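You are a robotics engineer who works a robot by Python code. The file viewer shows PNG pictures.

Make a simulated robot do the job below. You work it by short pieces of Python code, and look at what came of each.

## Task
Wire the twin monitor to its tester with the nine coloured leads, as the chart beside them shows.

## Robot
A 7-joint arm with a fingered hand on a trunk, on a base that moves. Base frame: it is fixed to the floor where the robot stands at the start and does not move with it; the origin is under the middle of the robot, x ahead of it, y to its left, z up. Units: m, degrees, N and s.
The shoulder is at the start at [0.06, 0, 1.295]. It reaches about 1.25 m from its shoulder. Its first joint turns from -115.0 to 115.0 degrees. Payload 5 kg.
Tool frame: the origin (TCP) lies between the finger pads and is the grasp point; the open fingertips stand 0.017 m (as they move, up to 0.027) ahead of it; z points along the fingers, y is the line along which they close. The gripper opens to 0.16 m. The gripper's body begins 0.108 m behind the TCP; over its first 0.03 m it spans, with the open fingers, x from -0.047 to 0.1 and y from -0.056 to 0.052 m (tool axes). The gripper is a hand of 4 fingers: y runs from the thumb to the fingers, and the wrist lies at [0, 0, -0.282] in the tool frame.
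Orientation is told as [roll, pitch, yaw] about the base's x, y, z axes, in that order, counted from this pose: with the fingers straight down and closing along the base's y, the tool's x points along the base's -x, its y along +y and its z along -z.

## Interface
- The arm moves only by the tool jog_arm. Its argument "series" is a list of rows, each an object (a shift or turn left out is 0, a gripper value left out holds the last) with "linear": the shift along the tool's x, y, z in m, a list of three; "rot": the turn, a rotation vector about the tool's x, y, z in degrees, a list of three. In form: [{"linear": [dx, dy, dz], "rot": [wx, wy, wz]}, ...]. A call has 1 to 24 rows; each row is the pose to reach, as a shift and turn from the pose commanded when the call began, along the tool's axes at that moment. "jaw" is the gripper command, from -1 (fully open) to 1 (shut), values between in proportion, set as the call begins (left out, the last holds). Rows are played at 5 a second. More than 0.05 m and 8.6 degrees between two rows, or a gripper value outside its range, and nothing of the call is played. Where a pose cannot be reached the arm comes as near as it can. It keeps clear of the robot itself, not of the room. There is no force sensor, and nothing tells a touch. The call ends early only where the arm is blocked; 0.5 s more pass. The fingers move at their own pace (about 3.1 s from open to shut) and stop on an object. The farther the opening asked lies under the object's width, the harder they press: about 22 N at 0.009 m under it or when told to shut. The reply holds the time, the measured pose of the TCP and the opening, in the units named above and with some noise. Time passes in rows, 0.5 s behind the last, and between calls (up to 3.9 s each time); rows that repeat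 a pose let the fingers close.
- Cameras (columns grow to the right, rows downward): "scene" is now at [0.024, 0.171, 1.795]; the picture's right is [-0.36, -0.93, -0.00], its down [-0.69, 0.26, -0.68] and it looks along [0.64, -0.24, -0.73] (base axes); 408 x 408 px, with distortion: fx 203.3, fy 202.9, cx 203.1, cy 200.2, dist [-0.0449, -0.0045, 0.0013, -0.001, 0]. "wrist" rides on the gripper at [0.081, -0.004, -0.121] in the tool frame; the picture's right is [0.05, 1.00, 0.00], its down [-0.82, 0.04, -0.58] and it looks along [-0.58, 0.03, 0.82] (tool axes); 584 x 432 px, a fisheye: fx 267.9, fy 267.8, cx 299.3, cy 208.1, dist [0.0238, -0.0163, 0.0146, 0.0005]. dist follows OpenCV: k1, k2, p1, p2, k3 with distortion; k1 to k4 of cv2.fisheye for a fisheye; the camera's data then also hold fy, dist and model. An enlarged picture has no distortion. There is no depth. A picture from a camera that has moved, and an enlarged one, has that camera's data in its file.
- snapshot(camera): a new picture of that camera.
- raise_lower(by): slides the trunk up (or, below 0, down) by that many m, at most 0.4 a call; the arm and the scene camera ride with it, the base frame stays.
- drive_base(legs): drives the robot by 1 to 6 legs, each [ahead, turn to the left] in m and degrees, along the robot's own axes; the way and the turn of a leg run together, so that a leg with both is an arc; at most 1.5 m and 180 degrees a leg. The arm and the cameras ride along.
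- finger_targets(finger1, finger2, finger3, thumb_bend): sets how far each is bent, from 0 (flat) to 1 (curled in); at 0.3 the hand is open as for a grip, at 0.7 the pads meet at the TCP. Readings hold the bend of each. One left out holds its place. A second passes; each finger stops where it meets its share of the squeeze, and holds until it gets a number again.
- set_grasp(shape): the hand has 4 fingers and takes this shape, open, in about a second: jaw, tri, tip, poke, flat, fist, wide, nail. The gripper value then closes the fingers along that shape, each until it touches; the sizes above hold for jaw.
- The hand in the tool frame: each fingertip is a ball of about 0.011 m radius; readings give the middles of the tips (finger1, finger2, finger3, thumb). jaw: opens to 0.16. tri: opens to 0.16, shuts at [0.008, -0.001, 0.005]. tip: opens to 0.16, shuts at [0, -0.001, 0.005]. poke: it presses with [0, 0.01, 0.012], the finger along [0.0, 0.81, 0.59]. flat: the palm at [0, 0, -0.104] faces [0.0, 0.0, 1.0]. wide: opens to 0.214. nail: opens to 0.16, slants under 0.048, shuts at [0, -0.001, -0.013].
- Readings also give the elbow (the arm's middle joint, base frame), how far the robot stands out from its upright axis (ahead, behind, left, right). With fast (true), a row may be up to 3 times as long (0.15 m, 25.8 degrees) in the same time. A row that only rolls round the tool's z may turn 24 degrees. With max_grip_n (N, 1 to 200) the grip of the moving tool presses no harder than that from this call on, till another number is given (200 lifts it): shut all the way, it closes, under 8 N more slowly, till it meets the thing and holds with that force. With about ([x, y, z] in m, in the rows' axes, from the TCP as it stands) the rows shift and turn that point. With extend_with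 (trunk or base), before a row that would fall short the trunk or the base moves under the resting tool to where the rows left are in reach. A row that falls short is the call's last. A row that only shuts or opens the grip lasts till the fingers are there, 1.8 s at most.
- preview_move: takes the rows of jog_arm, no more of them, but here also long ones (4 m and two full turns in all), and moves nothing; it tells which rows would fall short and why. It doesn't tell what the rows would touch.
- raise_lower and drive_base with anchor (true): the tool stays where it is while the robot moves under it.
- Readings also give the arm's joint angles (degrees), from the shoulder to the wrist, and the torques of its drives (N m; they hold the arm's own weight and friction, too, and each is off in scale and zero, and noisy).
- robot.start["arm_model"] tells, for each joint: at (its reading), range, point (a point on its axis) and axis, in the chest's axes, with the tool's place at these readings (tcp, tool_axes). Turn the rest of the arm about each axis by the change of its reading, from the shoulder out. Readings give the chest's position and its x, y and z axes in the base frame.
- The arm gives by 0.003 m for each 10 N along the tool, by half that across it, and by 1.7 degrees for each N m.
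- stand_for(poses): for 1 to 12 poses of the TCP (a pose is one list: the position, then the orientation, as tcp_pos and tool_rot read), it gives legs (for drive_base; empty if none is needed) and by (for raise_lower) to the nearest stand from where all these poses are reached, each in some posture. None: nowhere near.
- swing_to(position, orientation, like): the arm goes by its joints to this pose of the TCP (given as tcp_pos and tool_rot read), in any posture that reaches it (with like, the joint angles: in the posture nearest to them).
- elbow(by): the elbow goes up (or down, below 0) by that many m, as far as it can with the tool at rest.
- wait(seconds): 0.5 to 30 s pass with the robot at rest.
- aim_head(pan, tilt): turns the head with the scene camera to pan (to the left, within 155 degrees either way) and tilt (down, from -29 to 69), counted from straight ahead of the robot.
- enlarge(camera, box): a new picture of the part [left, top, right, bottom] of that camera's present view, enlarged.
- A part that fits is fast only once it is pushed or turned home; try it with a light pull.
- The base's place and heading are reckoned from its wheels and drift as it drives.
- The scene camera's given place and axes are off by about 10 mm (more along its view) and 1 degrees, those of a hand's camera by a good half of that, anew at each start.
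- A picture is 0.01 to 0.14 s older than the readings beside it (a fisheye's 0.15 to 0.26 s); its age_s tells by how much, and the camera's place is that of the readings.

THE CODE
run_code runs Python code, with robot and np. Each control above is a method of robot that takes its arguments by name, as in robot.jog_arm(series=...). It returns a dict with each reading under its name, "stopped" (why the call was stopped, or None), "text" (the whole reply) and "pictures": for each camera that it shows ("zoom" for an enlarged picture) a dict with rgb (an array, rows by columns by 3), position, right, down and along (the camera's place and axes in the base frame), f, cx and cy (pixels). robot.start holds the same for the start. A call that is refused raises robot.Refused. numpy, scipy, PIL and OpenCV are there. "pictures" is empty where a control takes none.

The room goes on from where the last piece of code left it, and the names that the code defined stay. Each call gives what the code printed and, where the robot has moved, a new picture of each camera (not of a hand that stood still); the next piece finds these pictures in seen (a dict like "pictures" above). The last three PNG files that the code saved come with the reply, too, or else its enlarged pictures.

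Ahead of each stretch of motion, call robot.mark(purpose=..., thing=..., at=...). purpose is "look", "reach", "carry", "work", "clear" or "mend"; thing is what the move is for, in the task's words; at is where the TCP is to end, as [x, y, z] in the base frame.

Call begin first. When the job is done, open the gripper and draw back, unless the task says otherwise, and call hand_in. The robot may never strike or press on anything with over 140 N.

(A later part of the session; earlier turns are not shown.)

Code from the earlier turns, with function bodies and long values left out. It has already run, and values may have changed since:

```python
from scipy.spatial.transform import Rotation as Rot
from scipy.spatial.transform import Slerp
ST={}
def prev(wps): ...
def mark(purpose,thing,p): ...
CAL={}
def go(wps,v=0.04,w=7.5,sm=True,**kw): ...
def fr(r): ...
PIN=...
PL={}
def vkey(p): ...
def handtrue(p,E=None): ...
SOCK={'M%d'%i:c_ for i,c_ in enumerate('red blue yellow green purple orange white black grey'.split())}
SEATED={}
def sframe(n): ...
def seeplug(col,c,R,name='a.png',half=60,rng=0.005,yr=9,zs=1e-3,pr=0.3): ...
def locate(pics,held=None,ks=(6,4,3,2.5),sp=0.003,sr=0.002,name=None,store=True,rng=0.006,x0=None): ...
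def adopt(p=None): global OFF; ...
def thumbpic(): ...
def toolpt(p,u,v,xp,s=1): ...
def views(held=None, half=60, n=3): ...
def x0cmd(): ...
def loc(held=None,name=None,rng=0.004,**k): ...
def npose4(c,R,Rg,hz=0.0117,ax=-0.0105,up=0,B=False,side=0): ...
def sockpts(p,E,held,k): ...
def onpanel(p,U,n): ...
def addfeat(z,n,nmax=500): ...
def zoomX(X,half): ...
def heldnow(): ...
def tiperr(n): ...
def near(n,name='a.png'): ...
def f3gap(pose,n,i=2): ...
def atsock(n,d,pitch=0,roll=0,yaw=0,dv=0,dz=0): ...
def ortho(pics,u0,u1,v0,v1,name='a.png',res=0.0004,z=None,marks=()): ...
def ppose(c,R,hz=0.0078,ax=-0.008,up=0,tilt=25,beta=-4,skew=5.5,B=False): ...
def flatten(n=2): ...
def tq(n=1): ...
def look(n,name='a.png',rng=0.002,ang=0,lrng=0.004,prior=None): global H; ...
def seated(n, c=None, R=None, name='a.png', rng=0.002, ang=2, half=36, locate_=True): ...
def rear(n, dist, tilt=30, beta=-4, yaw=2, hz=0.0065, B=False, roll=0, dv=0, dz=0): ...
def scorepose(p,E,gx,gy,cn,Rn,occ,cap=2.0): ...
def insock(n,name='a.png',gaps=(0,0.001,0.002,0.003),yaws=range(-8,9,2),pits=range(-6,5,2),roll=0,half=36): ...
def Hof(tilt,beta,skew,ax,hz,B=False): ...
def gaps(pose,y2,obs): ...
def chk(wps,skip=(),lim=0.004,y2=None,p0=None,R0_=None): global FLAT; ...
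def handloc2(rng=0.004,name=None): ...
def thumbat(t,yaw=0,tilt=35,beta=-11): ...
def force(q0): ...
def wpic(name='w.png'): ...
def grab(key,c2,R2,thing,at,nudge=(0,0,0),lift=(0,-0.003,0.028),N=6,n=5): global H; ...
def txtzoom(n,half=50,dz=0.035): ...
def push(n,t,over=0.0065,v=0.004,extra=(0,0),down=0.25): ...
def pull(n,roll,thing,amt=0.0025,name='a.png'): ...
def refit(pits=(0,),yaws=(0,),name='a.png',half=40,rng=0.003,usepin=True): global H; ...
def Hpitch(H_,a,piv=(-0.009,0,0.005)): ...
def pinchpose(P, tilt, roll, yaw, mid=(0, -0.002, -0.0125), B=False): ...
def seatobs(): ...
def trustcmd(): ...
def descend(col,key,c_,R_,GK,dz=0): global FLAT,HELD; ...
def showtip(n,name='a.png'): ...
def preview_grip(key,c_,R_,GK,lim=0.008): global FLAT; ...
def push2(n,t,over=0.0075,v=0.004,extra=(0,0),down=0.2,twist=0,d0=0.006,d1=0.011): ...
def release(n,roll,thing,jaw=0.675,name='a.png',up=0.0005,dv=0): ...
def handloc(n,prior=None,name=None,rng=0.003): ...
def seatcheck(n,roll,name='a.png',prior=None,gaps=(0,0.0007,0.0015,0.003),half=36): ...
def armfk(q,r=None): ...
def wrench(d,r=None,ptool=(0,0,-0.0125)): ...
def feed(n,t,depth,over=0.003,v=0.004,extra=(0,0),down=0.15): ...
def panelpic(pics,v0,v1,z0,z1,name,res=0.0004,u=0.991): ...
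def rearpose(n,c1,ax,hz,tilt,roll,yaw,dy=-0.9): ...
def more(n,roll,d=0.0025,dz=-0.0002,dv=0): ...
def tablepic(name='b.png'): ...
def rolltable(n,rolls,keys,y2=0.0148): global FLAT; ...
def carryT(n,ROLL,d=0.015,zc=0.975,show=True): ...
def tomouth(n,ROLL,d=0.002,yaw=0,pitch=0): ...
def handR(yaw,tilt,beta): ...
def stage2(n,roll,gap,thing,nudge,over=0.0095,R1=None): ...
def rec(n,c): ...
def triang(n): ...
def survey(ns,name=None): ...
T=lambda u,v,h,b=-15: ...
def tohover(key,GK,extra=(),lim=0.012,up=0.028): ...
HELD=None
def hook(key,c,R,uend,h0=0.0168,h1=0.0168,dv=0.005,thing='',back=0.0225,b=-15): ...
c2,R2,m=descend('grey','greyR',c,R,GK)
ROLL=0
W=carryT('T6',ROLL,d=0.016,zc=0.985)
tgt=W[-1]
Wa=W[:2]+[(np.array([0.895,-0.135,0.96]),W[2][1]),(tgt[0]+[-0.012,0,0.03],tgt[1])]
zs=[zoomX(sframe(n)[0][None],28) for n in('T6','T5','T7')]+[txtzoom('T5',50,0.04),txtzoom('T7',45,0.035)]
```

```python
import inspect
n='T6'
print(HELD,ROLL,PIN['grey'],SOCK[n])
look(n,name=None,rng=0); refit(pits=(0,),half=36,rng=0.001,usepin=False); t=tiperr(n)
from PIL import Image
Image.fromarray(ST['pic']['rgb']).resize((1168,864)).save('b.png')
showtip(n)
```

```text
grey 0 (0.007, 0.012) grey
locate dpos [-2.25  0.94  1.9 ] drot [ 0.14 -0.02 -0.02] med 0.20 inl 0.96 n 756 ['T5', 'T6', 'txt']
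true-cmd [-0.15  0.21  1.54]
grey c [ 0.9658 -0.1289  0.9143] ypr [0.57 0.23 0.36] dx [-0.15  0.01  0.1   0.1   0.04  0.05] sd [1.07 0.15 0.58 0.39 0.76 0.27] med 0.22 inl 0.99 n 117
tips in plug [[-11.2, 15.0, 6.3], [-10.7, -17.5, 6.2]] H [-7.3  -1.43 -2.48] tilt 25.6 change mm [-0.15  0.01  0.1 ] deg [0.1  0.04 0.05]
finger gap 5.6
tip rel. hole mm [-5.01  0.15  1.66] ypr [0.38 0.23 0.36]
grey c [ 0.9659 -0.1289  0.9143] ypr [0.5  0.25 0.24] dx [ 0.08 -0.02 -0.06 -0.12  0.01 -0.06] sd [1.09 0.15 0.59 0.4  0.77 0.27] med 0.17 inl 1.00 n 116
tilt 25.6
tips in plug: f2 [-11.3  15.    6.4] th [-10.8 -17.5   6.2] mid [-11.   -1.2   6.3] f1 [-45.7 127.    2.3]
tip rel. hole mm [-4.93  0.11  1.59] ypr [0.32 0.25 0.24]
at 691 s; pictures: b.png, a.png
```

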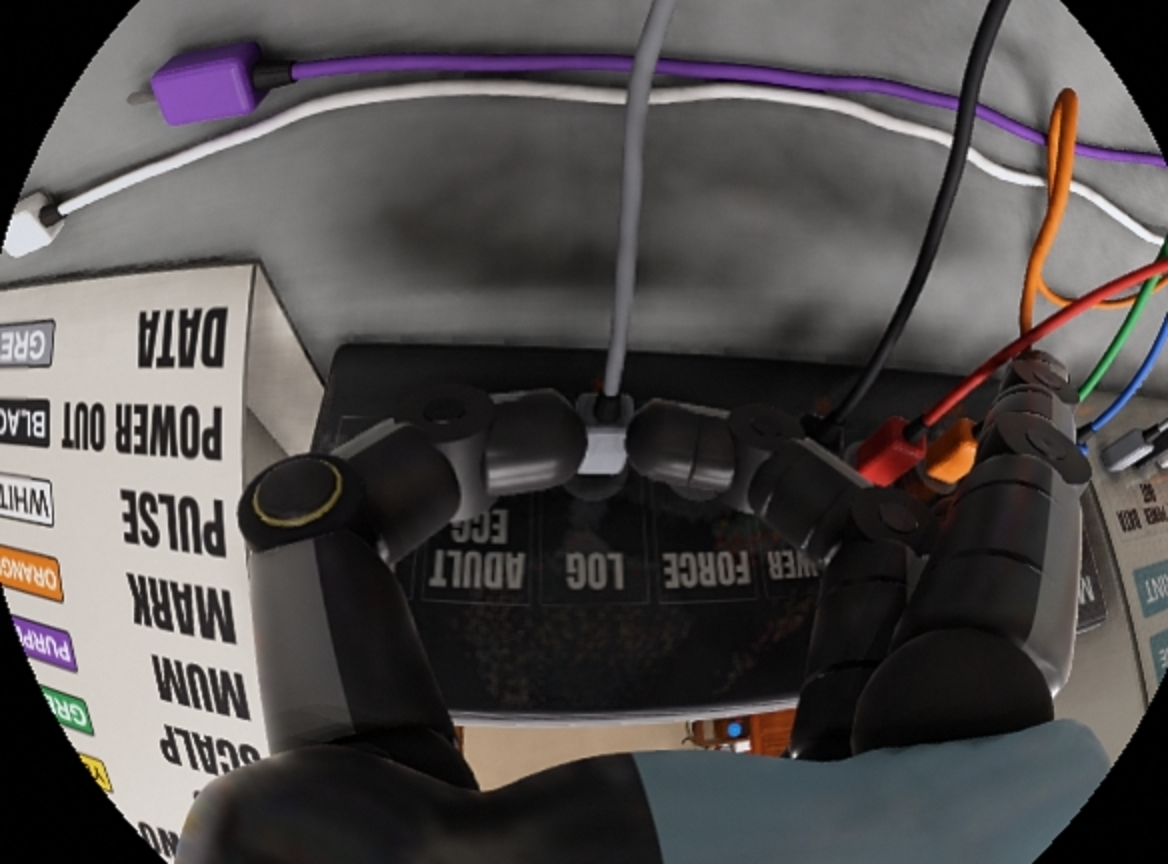

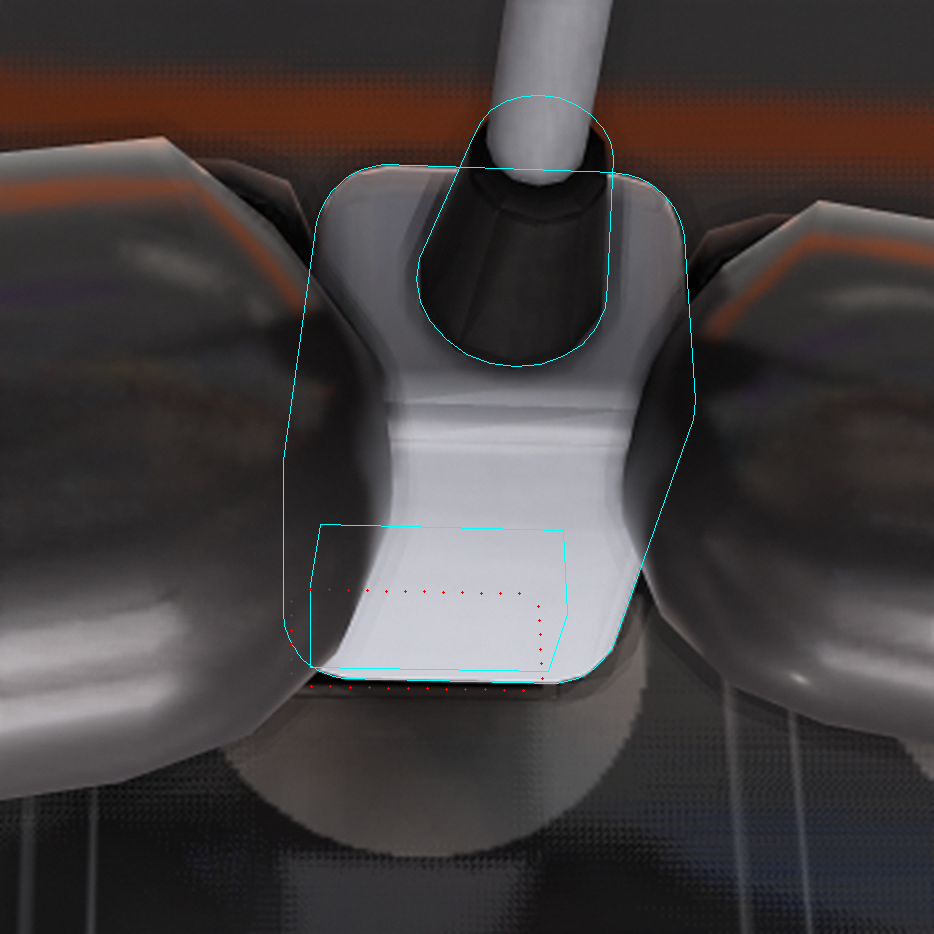

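```python
mark('carry','grey lead, to the tester LOG socket',ST['cp']+[0.012,0,-0.0016])
p=ST['cp']+[0.001,-0.0001,-0.0015]
go([(p,ST['cR']),(p,ST['cR'])],sm=False); fr(ST['r'])
look(n,name=None,rng=0); refit(pits=(0,),half=36,rng=0.001,usepin=False); t=tiperr(n); showtip(n)
```

```text
t 691.2 pos [ 0.9624 -0.1285  0.9054] err mm [ 1.1 -0.7 -0.6] deg [0.16 0.07 0.06] stopped None
t 691.2 [0.0, 0.73, 0.0, 0.58] [[29.8, 128.2, -18.5], [-0.2, 14.2, -12.2], [-30.6, 127.2, -15.8], [0.0, -18.2, -13.6]] 0.1341
locate dpos [-1.65  0.18  1.88] drot [-0.12 -0.03  0.04] med 0.20 inl 0.96 n 793 ['T5', 'T6', 'txt']
true-cmd [-0.05  0.28  2.23]
grey c [ 0.9669 -0.1289  0.9136] ypr [0.66 0.23 0.17] dx [-0.12  0.02  0.08  0.12  0.02  0.07] sd [1.07 0.15 0.58 0.39 0.75 0.27] med 0.25 inl 0.99 n 117
tips in plug [[-11.2, 15.0, 6.2], [-10.7, -17.4, 6.2]] H [-7.27 -1.43 -2.52] tilt 25.7 change mm [-0.12  0.02  0.08] deg [0.12 0.02 0.07]
finger gap 4.7
tip rel. hole mm [-3.95  0.17  0.88] ypr [0.47 0.23 0.17]
grey c [ 0.9669 -0.1289  0.9135] ypr [0.59 0.23 0.06] dx [ 0.09 -0.02 -0.07 -0.11 -0.   -0.07] sd [1.09 0.15 0.59 0.4  0.77 0.27] med 0.18 inl 1.00 n 116
tilt 25.7
tips in plug: f2 [-11.3  15.    6.3] th [-10.8 -17.5   6.2] mid [-11.   -1.2   6.3] f1 [-45.6 127.9   3.5]
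tip rel. hole mm [-3.86  0.13  0.82] ypr [0.41 0.23 0.06]
at 691 s; pictures: scene, wrist, a.png
```

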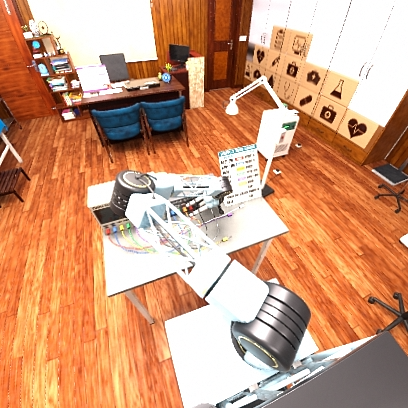

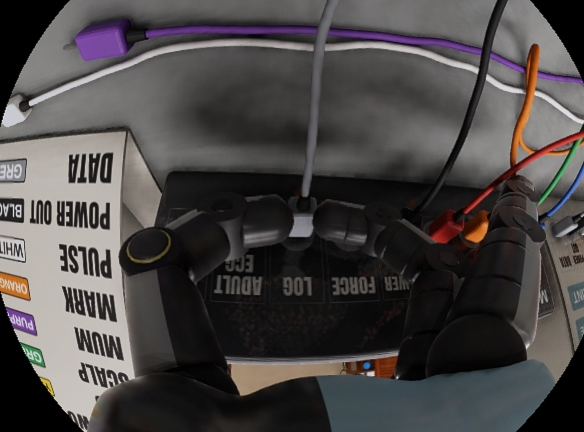

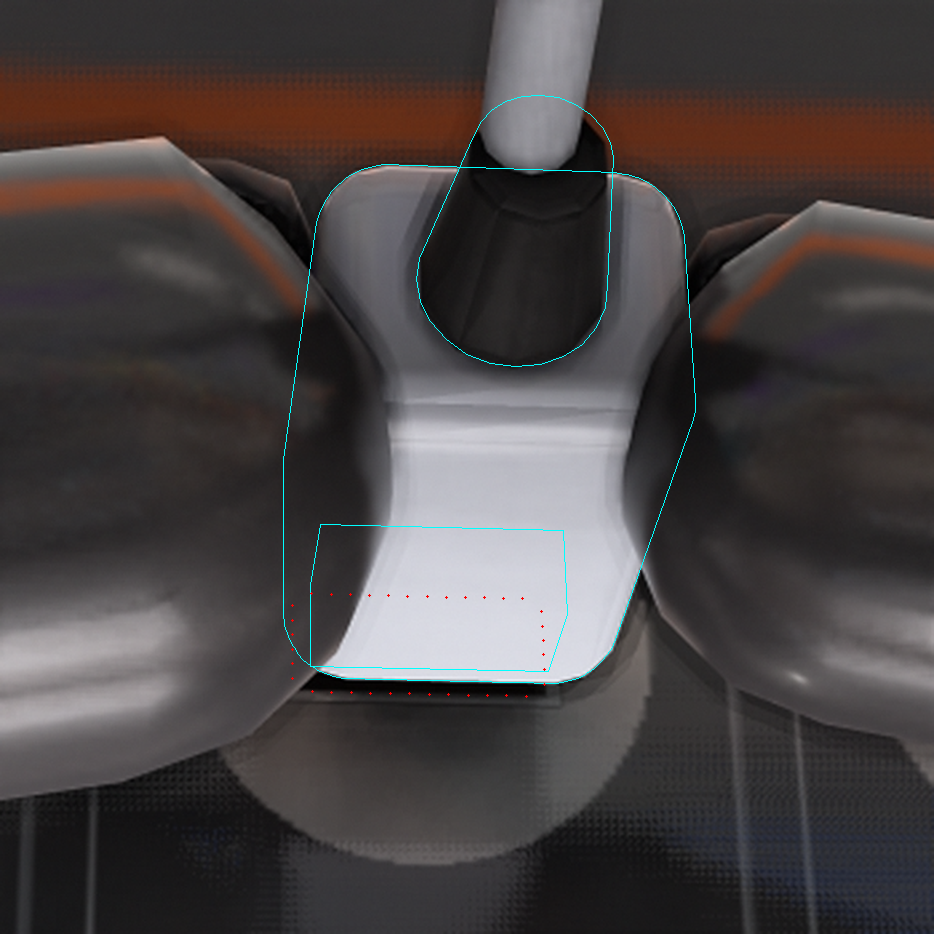

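```python
mark('work','grey lead, into the tester LOG socket',ST['cp']+[0.011,0,-0.0008])
push2('T6',t,over=0.0068,twist=2.3,down=0.0,d0=0.002,d1=0.0065)
fr(ST['r'])
c1,R1=seatcheck(n,0,prior=ST['h0'],gaps=(0,0.0007,0.0015,0.003,0.005))
print(f3gap(handtrue(ST['pic']),n))
```

```text
t 693.0 pos [ 0.9725 -0.13    0.9068] err mm [-6.4 -2.4  1.9] deg [-0.02 -0.06 -0.16] stopped None
dtorque [-2.3  -5.54 -1.88 -9.21  3.62  0.21 -0.07] F ~ 14.0 / -0.8 N
t 693.0 [0.0, 0.73, 0.0, 0.58] [[29.8, 128.2, -18.5], [0.1, 14.4, -13.3], [-30.6, 126.5, -17.2], [0.0, -17.7, -15.3]] 0.1341
locate dpos [-0.72  0.18 -0.98] drot [-0.03 -0.03  0.11] med 0.29 inl 0.91 n 603 ['T6', 'T8', 'txt']
true-cmd [-6.67 -1.11  1.93]
hand vs prior [ 0.17 -1.36 -0.59]
grey c [ 0.9772 -0.1297  0.9127] ypr [ 2.81 -0.38 -0.07] dx [ 0.86 -0.09  0.29 -0.07 -1.38 -0.38] sd [0.79 0.15 0.24 0.39 0.57 0.25] med 0.18 inl 1.00 n 115
T6 front face gap 0.62 lat -0.24 0.25 ypr [ 2.6 -0.4 -0.1]
tips in plug: f2 [-11.3  14.9   6.7] th [-10.8 -17.3   7.2] mid [-11.   -1.2   6.9] f1 [-44.8 127.7   3.3]
-0.8
at 693 s; pictures: scene, wrist, a.png
```

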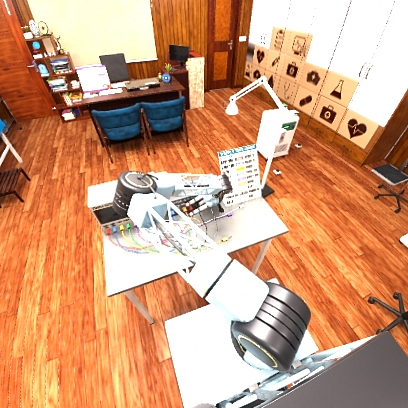

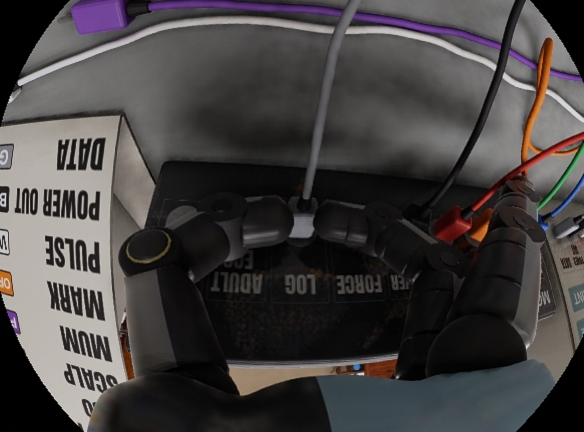

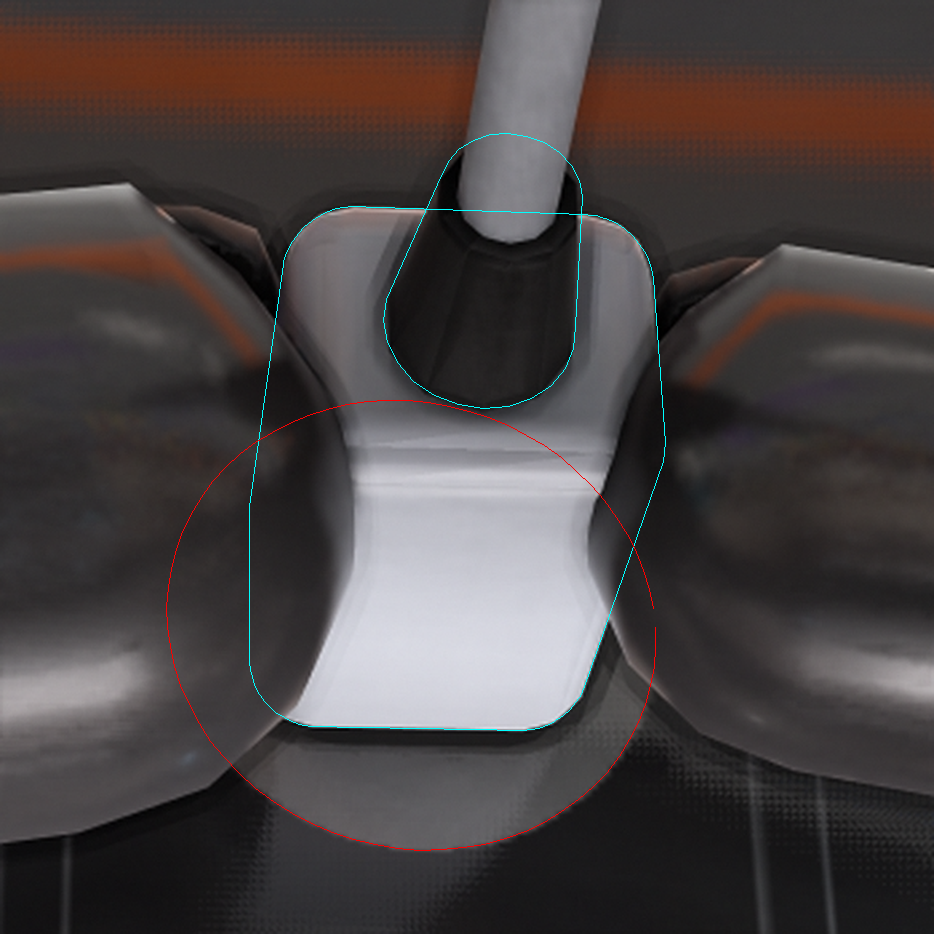

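```python
c1,R1=more(n,0,0.0025,dz=0,dv=0.0012); print(f3gap(handtrue(ST['pic']),n)); fr(ST['r'])
```

```text
t 694.0 pos [ 0.9752 -0.1307  0.9058] err mm [-6.1 -4.3  0.9] deg [-0.12 -0.1   0.04] stopped None
F by hand (u,v,z) [19.3  3.2 -3.5] resid [ 0.27 -0.47  0.43 -0.1  -0.48  0.45 -0.15]
locate dpos [-1.25  0.83  0.04] drot [-0.02 -0.06  0.17] med 0.31 inl 0.93 n 601 ['T6', 'T8', 'txt']
true-cmd [-6.91 -2.18  1.99]
hand vs prior [2.26 0.12 0.06]
grey c [ 0.9772 -0.1296  0.9127] ypr [ 2.59 -0.36 -0.29] dx [ 0.88 -0.06  0.28 -0.28 -1.36 -0.6 ] sd [0.79 0.16 0.24 0.41 0.58 0.28] med 0.19 inl 1.00 n 114
T6 front face gap 0.60 lat -0.19 0.24 ypr [ 2.4 -0.4 -0.3]
tips in plug: f2 [-9.  13.9  5.5] th [ -8.4 -17.4   7.2] mid [-8.7 -1.8  6.4] f1 [-43.6 127.3   3.6]
0.1
t 694.0 [0.0, 0.73, 0.0, 0.58] [[29.8, 128.2, -18.5], [0.5, 13.5, -12.2], [-30.1, 130.2, -21.4], [0.0, -17.7, -15.3]] 0.134
at 694 s; pictures: scene, wrist, a.png
```

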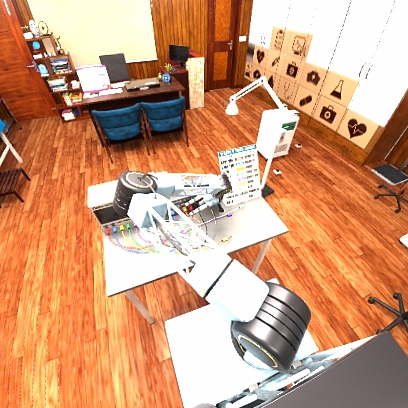

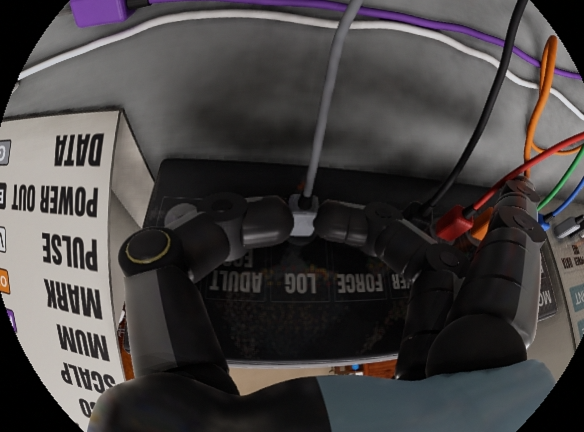

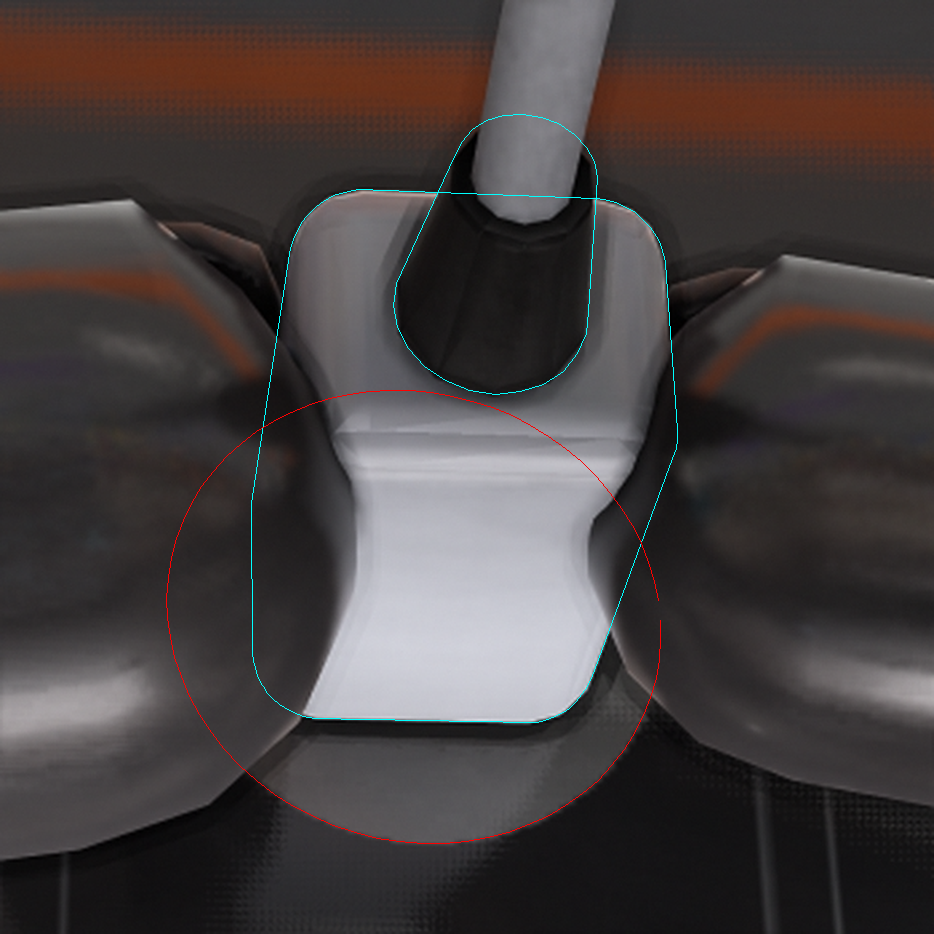

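```python
c1,R1=pull(n,0,'grey lead at the tester LOG socket',amt=0.0035); wrench(tq()-ST['q0'])
```

```text
t 695.0 pos [ 0.9746 -0.1299  0.906 ] err mm [ 3.6 -2.4  0.1] deg [ 0.14 -0.22  0.44] stopped None
dtorque [-0.59  0.93  2.92 -0.18 -0.8  -0.25  0.2 ] F ~ 0.3 / 1.0 N
locate dpos [-2.    1.26  0.46] drot [-0.06  0.01 -0.07] med 0.33 inl 0.95 n 607 ['T6', 'T8', 'txt']
true-cmd [ 2.13 -0.47  1.46]
hand vs prior [-1.37  0.62  0.47]
grey c [ 0.9777 -0.1293  0.9123] ypr [ 2.14 -1.39  0.14] dx [-0.15  0.12  0.13  0.14 -0.39 -0.05] sd [0.75 0.16 0.26 0.42 0.57 0.25] med 0.29 inl 0.98 n 126
T6 front face gap 0.15 lat -0.01 0.05 ypr [ 2.  -1.4  0.1]
tips in plug: f2 [-10.8  14.2   6.6] th [ -9.4 -18.4   6.6] mid [-10.1  -2.1   6.6] f1 [-46.7 127.2   4.9]
F by hand (u,v,z) [-0.2  1.6 -3.3] resid [ 0.54 -0.58  0.59 -0.14 -0.42  0.13  0.2 ]
at 695 s; pictures: scene, wrist, a.png
```

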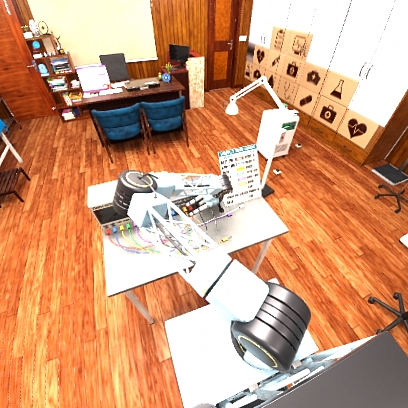

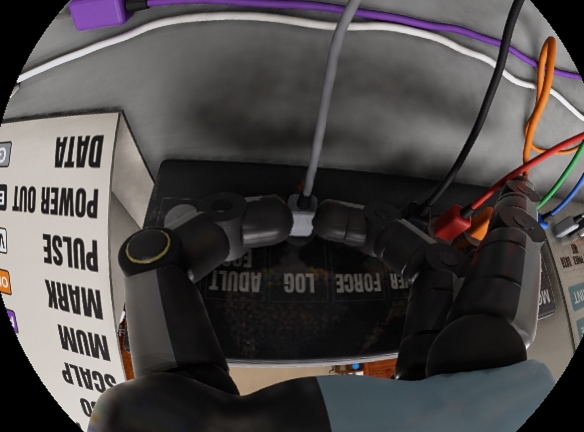

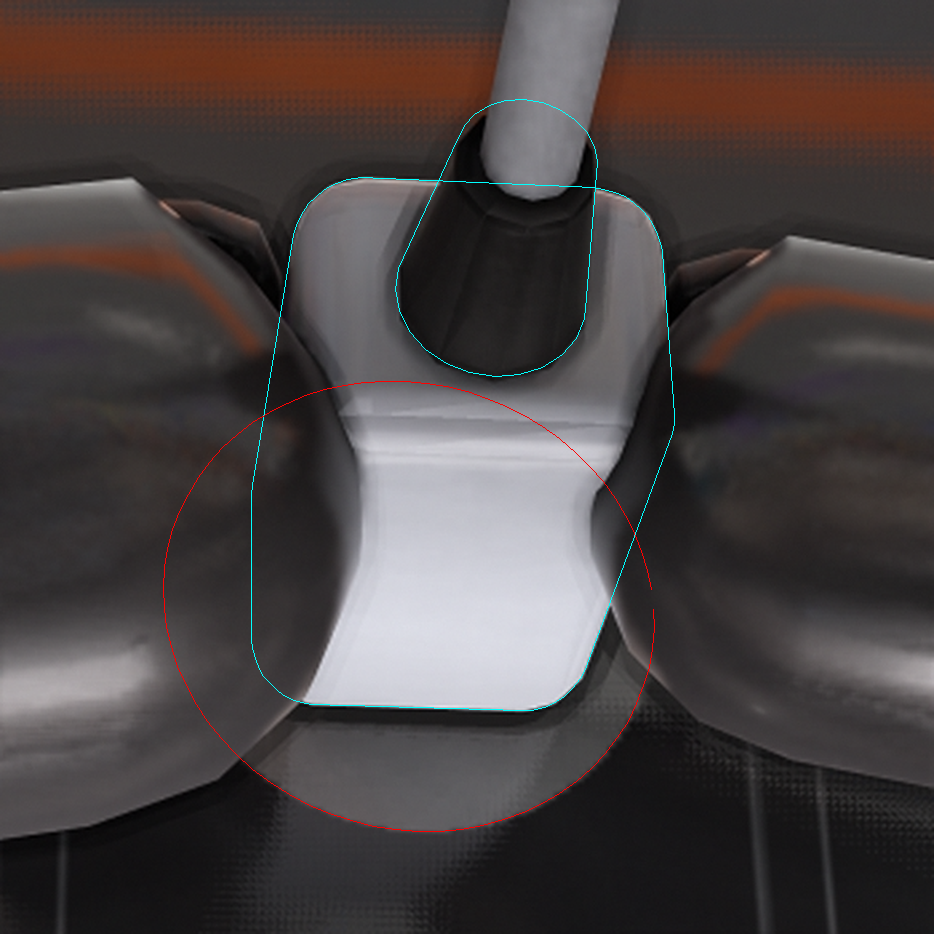

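```python
hp0=handtrue(ST['pic'])[0]
p=ST['cp']+[-0.0016,0,0]
go([(p,ST['cR'],0.004),(p,ST['cR'])],sm=False,tol=0.014); wrench(tq()-ST['q0'])
c1,R1=seatcheck(n,0,prior=hp0,gaps=(0,0.0007,0.0015,0.003))
```

```text
t 695.5 pos [ 0.9744 -0.1287  0.9073] err mm [ 5.  -1.2  1.4] deg [ 0.28 -0.24  0.58] stopped None
F by hand (u,v,z) [-3.5  3.  -2.6] resid [ 0.92 -0.93  1.01 -0.11 -0.33  0.1   0.11]
locate dpos [-2.14  0.08 -0.95] drot [-0.03 -0.04  0.12] med 0.28 inl 0.96 n 603 ['T6', 'T8', 'txt']
true-cmd [ 3.33 -0.03  1.47]
hand vs prior [-0.4   0.44  0.  ]
grey c [ 0.9771 -0.1293  0.9123] ypr [ 1.73 -1.81  0.76] dx [ 0.81  0.02  0.31  0.75 -1.81 -0.45] sd [0.74 0.16 0.24 0.42 0.59 0.24] med 0.21 inl 0.98 n 125
T6 front face gap 0.69 lat -0.07 0.18 ypr [ 1.5 -1.8  0.8]
tips in plug: f2 [-10.8  14.5   6.5] th [ -8.9 -18.1   6.8] mid [-9.9 -1.8  6.6] f1 [-48.1 127.    4.1]
at 696 s; pictures: scene, wrist, a.png
```

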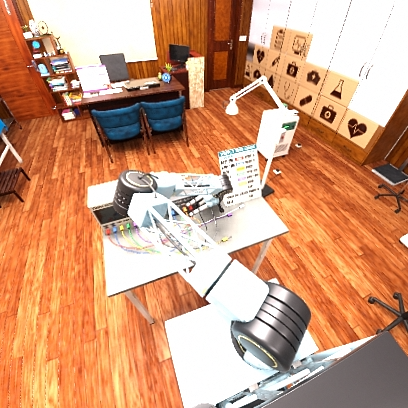

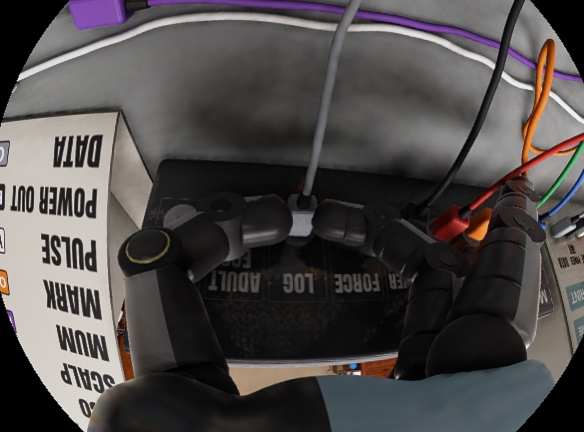

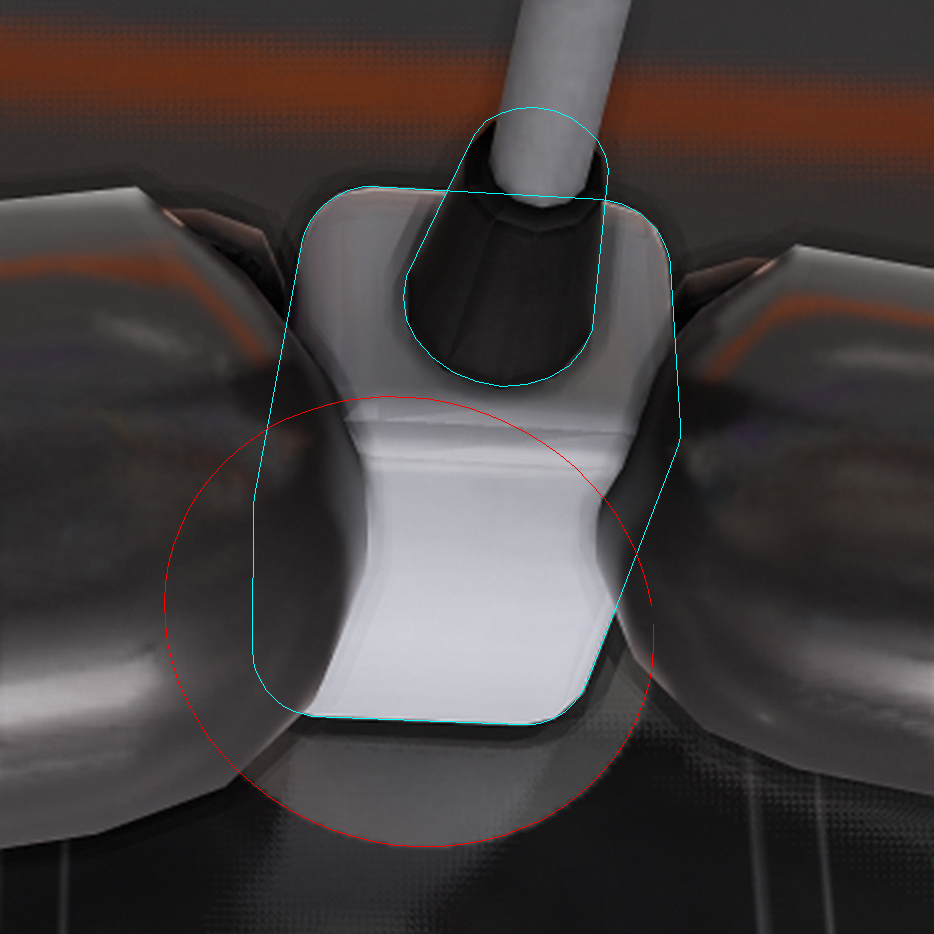

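```python
c1,R1=release(n,0,'grey lead',jaw=0.76,up=0.001,dv=0.0)
```

```text
t 696.6 pos [ 0.9732 -0.1279  0.906 ] err mm [ 1.8 -0.4 -0.9] deg [0.08 0.11 0.3 ] stopped None
t 696.6 [0.05, 0.71, 0.0, 0.56] [[29.7, 118.6, -10.2], [-0.5, 19.7, -11.8], [-30.0, 125.9, -15.2], [0.7, -22.5, -14.5]] 0.0207
locate dpos [-1.75  0.08  0.33] drot [ 0.01 -0.04  0.07] med 0.32 inl 0.95 n 664 ['T5', 'T6', 'T8', 'txt']
true-cmd [0.54 0.75 0.47]
hand vs prior [-0.79  0.77  0.  ]
grey c [ 0.9772 -0.1285  0.9117] ypr [-0.12 -3.68 -0.16] dx [ 0.09  0.26  0.26 -0.12 -0.68  0.69] sd [0.28 0.06 0.11 0.38 0.31 0.16] med 0.37 inl 0.93 n 259
T6 front face gap 0.62 lat 0.28 0.02 ypr [-0.3 -3.7 -0.2]
tips in plug: f2 [-11.3  20.4   8.1] th [ -9.4 -21.9   8. ] mid [-10.3  -0.8   8.1] f1 [-48.  116.7   0.4]
at 697 s; pictures: scene, wrist, a.png
```

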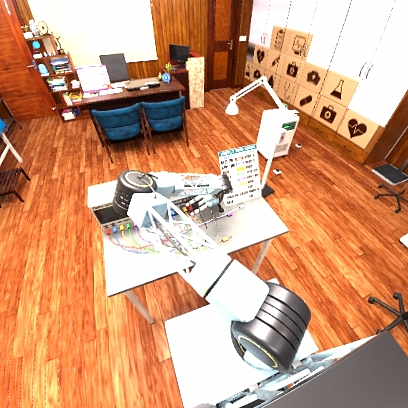

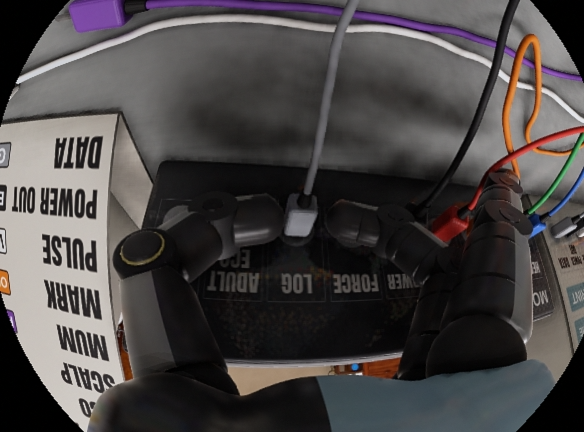

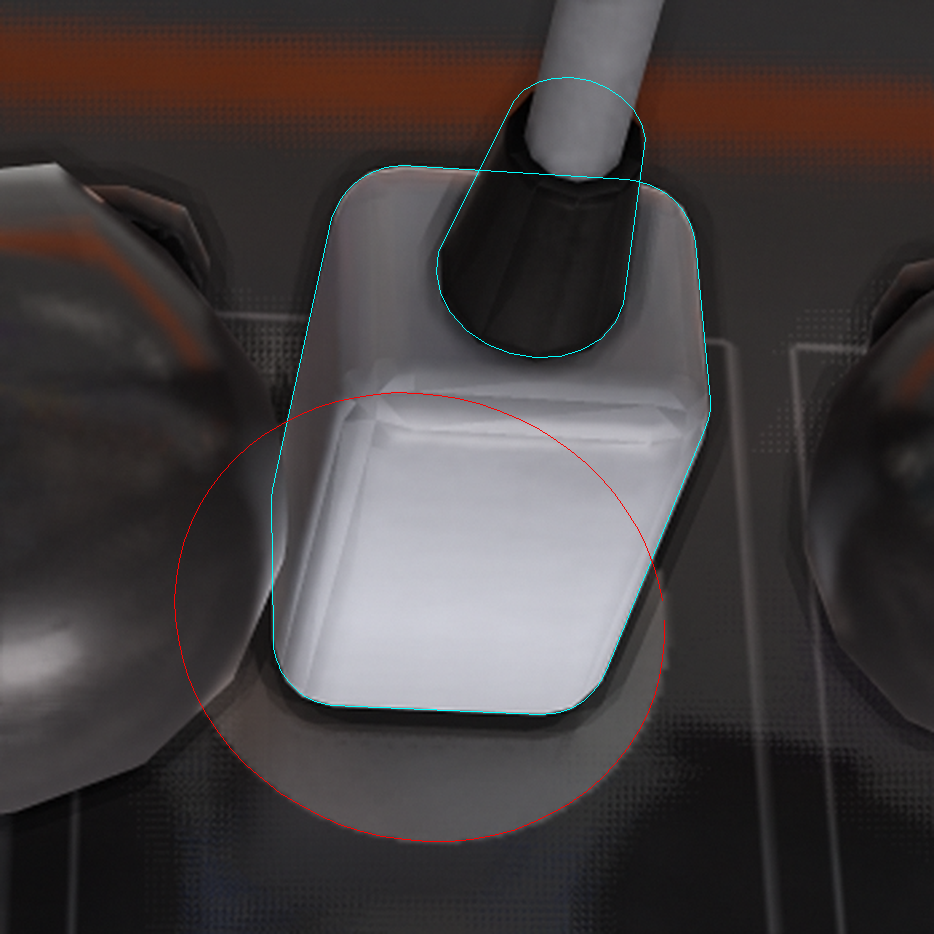

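```python
for k,(c_,R_) in SEATED.items():
    s,Rs=sframe(k); t_=(c_+R_[:,0]*0.014-s)@Rs
    print(k,SOCK[k],PIN[SOCK[k]],(t_*1000).round(2),Rot.from_matrix(Rs.T@R_).as_euler('ZYX',degrees=True).round(1))
tablepic('b.png')
```

```text
M8 grey (0.007, 0.012) [-0.23  0.17  0.04] [ 0.3 -0.3  1.4]
M6 white (0.009, 0.0055) [-0.08  0.09 -0.22] [ 0.5 -2.5 -4.9]
M7 black (0.009, 0.0055) [ 0.18  0.01 -0.26] [  1.5  -0.8 -11. ]
M4 purple (0.014, 0.0035) [-0.1  -0.3  -0.16] [ 0.9 -1.2 -0.4]
M5 orange (0.014, 0.0035) [-0.09 -0.18  0.08] [ 0.  -0.1 -1.8]
M1 blue (0.03, 0.00635) [-0.28 -0.07  0.03] [-0.  -0.5  3.1]
M3 green (0.014, 0.0035) [-0.34 -0.28  0.15] [  1.7  -0.3 -15.7]
M2 yellow (0.03, 0.00635) [-0.77 -0.28  0.02] [ 0.6 -0.5 -0.3]
M0 red (0.03, 0.00635) [-0.28  0.18  0.27] [ -0.5  -0.1 -27.8]
T0 blue (0.03, 0.00635) [-0.89 -0.31  0.29] [1.1 0.3 7.5]
T1 green (0.014, 0.0035) [ 0.01 -0.02  0.09] [ 0.8 -1.6  8.4]
T2 orange (0.014, 0.0035) [-0.19 -0.22  0.02] [ 1.5 -1.7 19.8]
T3 red (0.03, 0.00635) [-1.18 -0.29  0.3 ] [ 0.8  0.2 21.8]
T4 black (0.009, 0.0055) [-0.82 -0.15  0.18] [ 1.1  0.2 21.1]
T6 grey (0.007, 0.012) [-0.62  0.28  0.02] [-0.3 -3.7 -0.2]
at 697 s; pictures: b.png
```

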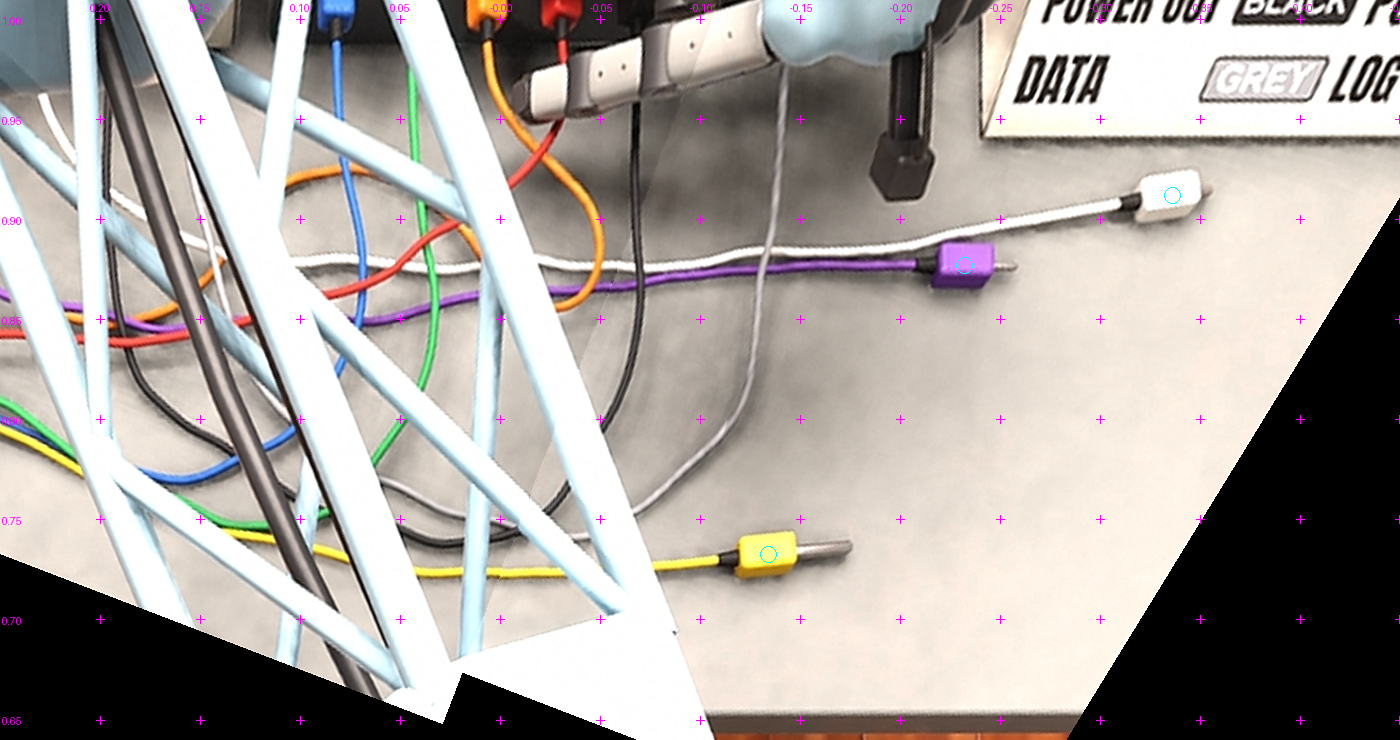

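```python
rec('T6',c1)
adopt(); p0=ST['cp'].copy(); R_=ST['cR'].copy()
mark('clear','grey lead',p0+[-0.007,-0.002,0.02])
W=[(p0+[-0.002,-0.0005,0.008],R_),(p0+[-0.007,-0.002,0.021],R_),(p0+[-0.007,-0.002,0.021],R_)]
chk(W,y2=0.0205,lim=0.006)
go(W,v=0.02,sm=False,jaw=0.72); fr(ST['r'])
handloc('T6',rng=0.004)
c1,R1=insock('T6',name='a.png',gaps=(0,0.0007,0.0015),yaws=range(-2,3,1),pits=range(-5,2,1),roll=0); rec('T6',c1); triang('T6')
survey(['T4'])
```

```text
near: {'tester-f3.0': (1.4, 0), 'T6-th.0': (3.2, 0)} of 6
t 697.7 pos [ 0.9652 -0.1292  0.9265] err mm [ 0.3 -0.4 -1.8] deg [-0.15  0.02 -0.37] stopped None
t 697.7 [0.02, 0.7, 0.02, 0.55] [[29.7, 121.8, -12.6], [0.5, 21.9, -11.9], [-29.6, 125.2, -15.1], [0.3, -24.2, -14.1]] 0.0231
locate dpos [-1.99  0.26  0.97] drot [ 0.1  -0.13  0.11] med 0.30 inl 0.95 n 688 ['T5', 'T6', 'T7', 'T8', 'txt']
true-cmd [ 0.15 -0.04 -0.93]
grey c [ 0.9774 -0.1285  0.9116] ypr [-0.07 -3.56 -0.02] dx [-0.41  0.22  0.12  0.03  0.44  0.74] sd [0.28 0.05 0.14 0.36 0.36 0.15] med 0.23 inl 0.99 n 293
T6 front face gap 0.40 lat 0.24 -0.13 ypr [-0.3 -3.6 -0. ]
T6 views 2 gap 0.48 (sd 1.66) centre lat 0.33 -0.94
black c [ 0.9778 -0.0569  0.9123] ypr [ 0.29 -0.75 21.82] dx [ 0.23 -0.08 -0.05  0.68 -1.96 -0.19] sd [0.35 0.16 0.34 0.69 0.8  0.37] med 0.49 inl 0.77 n 216
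T4 front face gap -0.23 lat -0.06 -0.14 ypr [ 0.1 -0.8 21.8]
at 698 s; pictures: scene, wrist, a.png
```

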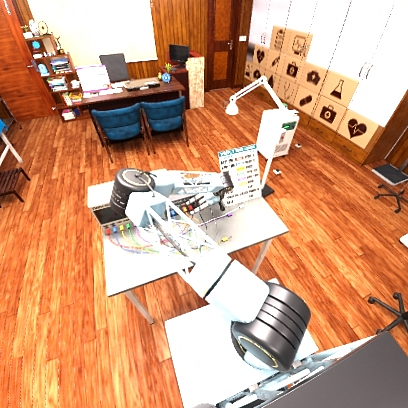

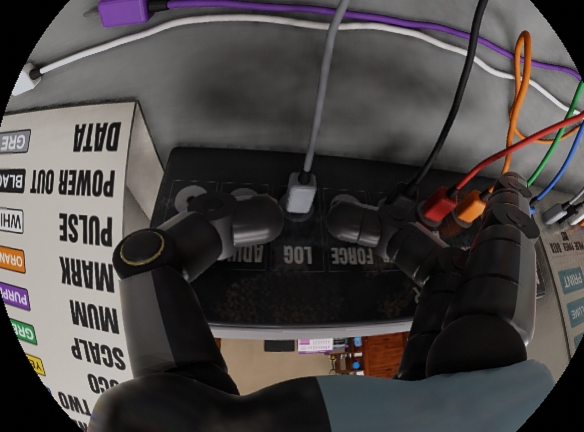

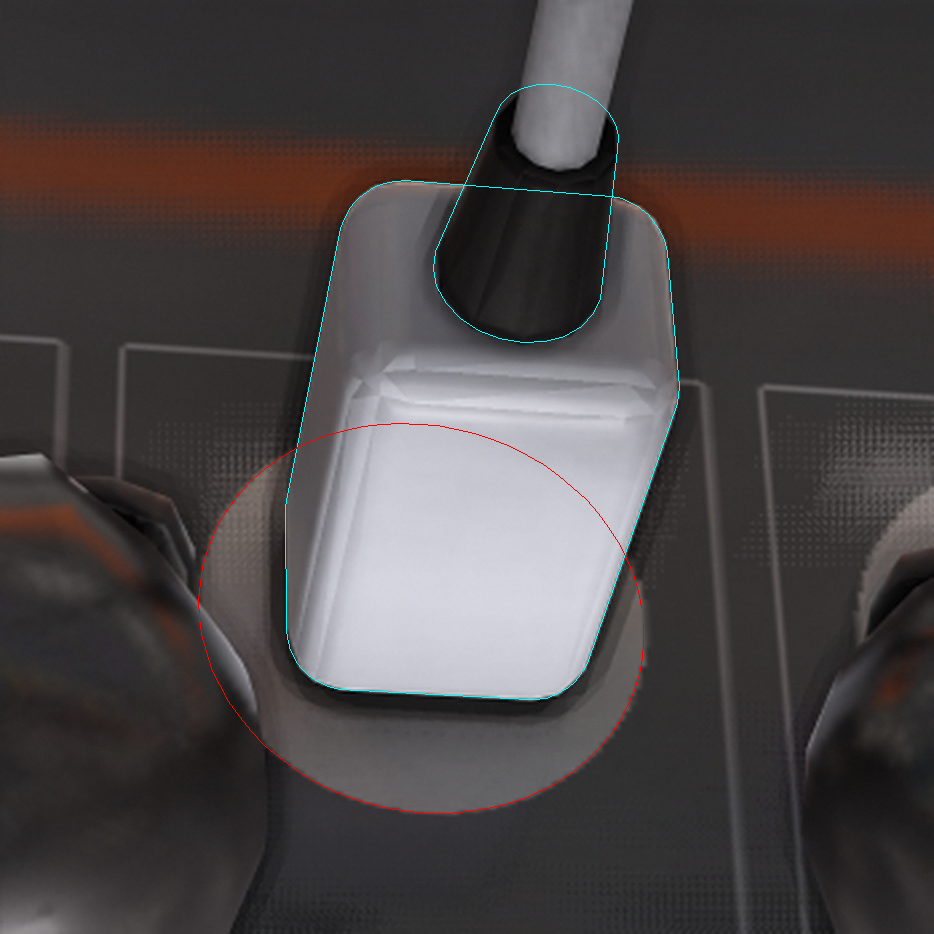

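```python
SEATED['T6']=(c1,R1)
print(PL.keys()); key=[k for k in PL if 'yellow' in k][0]; print(key,PL[key][0],Rot.from_matrix(PL[key][1]).as_euler('ZYX',degrees=True))
GK=dict(hz=0.0072,ax=-0.0115,tilt=25.5,beta=-5.3,skew=2)
adopt(); p0=ST['cp'].copy(); R_=ST['cR'].copy()
W=tohover(key,GK,extra=[(p0+[-0.022,-0.003,0.022],R_)])
for w in W: print(w[0].round(4))
```

```text
dict_keys(['purpleR', 'yellowR', 'whiteR'])
yellowR [ 0.733  -0.134   0.8678] [-85.   0.   0.]
{'hz': 0.0072, 'ax': -0.0115, 'tilt': 25.5, 'beta': -5.3, 'skew': 2} ['table-th.0 0.6']
    table {'th': 0.6, 'f1': 2.3, 'f2': 3.7, 'f3': 29.1, 'cam': 57.4}
every row is in reach

near: {'tester-f3.0': (10.4, 0)} of 46
[ 0.9431 -0.1318  0.9494]
[ 0.8449 -0.1282  0.9216]
[ 0.7348 -0.1276  0.8918]
[ 0.7348 -0.1276  0.8918]
[ 0.7348 -0.1276  0.8918]
at 698 s; pictures: scene, wrist
```

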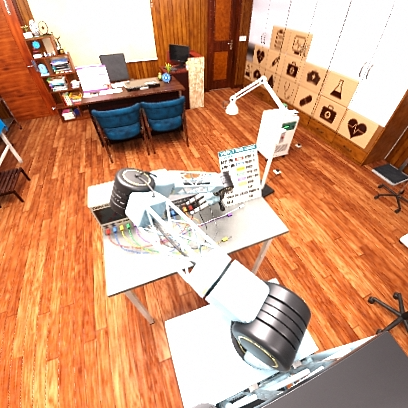

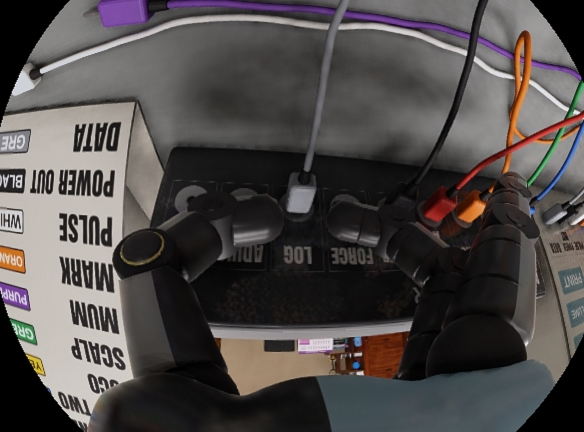

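```python
W[1]=(np.array([0.835,-0.128,0.952]),W[1][1])
sl=Slerp([0,1],Rot.from_matrix([ST['cR'],W[-1][1]]))
W=W[:2]+[(W[-1][0]+[0.012,0,0.025],sl(0.95).as_matrix())]+W[2:]
print(prev(W)[:22]); chk(W,y2=0.0225,lim=0.015)
mark('reach','yellow lead',ppose(*PL[key],**GK)[0])
go(W,v=0.03,w=8,jaw=0.69); trustcmd(); fr(ST['r'])
c,R=seeplug('yellow',*PL[key],zs=3e-3,half=70)
```

```text
every row is in reach

near: {'tester-f3.0': (10.4, 0)} of 48
t 701.4 pos [ 0.735  -0.1262  0.8934] err mm [0.2 1.4 1.5] deg [-0.12  0.15  0.05] stopped None
t 701.4 [0.02, 0.69, 0.02, 0.54] [[29.7, 121.8, -12.6], [0.2, 22.8, -12.0], [-29.6, 125.2, -15.1], [0.0, -24.9, -14.0]] 0.0248
yellow c [ 0.7328 -0.1348  0.8668] ypr [-84.13  -0.05   0.02] dx [ 1.27  0.49 -0.99  0.02 -0.05  0.87] sd [0.44 0.09 0.32 0.28 0.28 0.24] med 0.14 inl 0.91 n 193
at 701 s; pictures: scene, wrist, a.png
```

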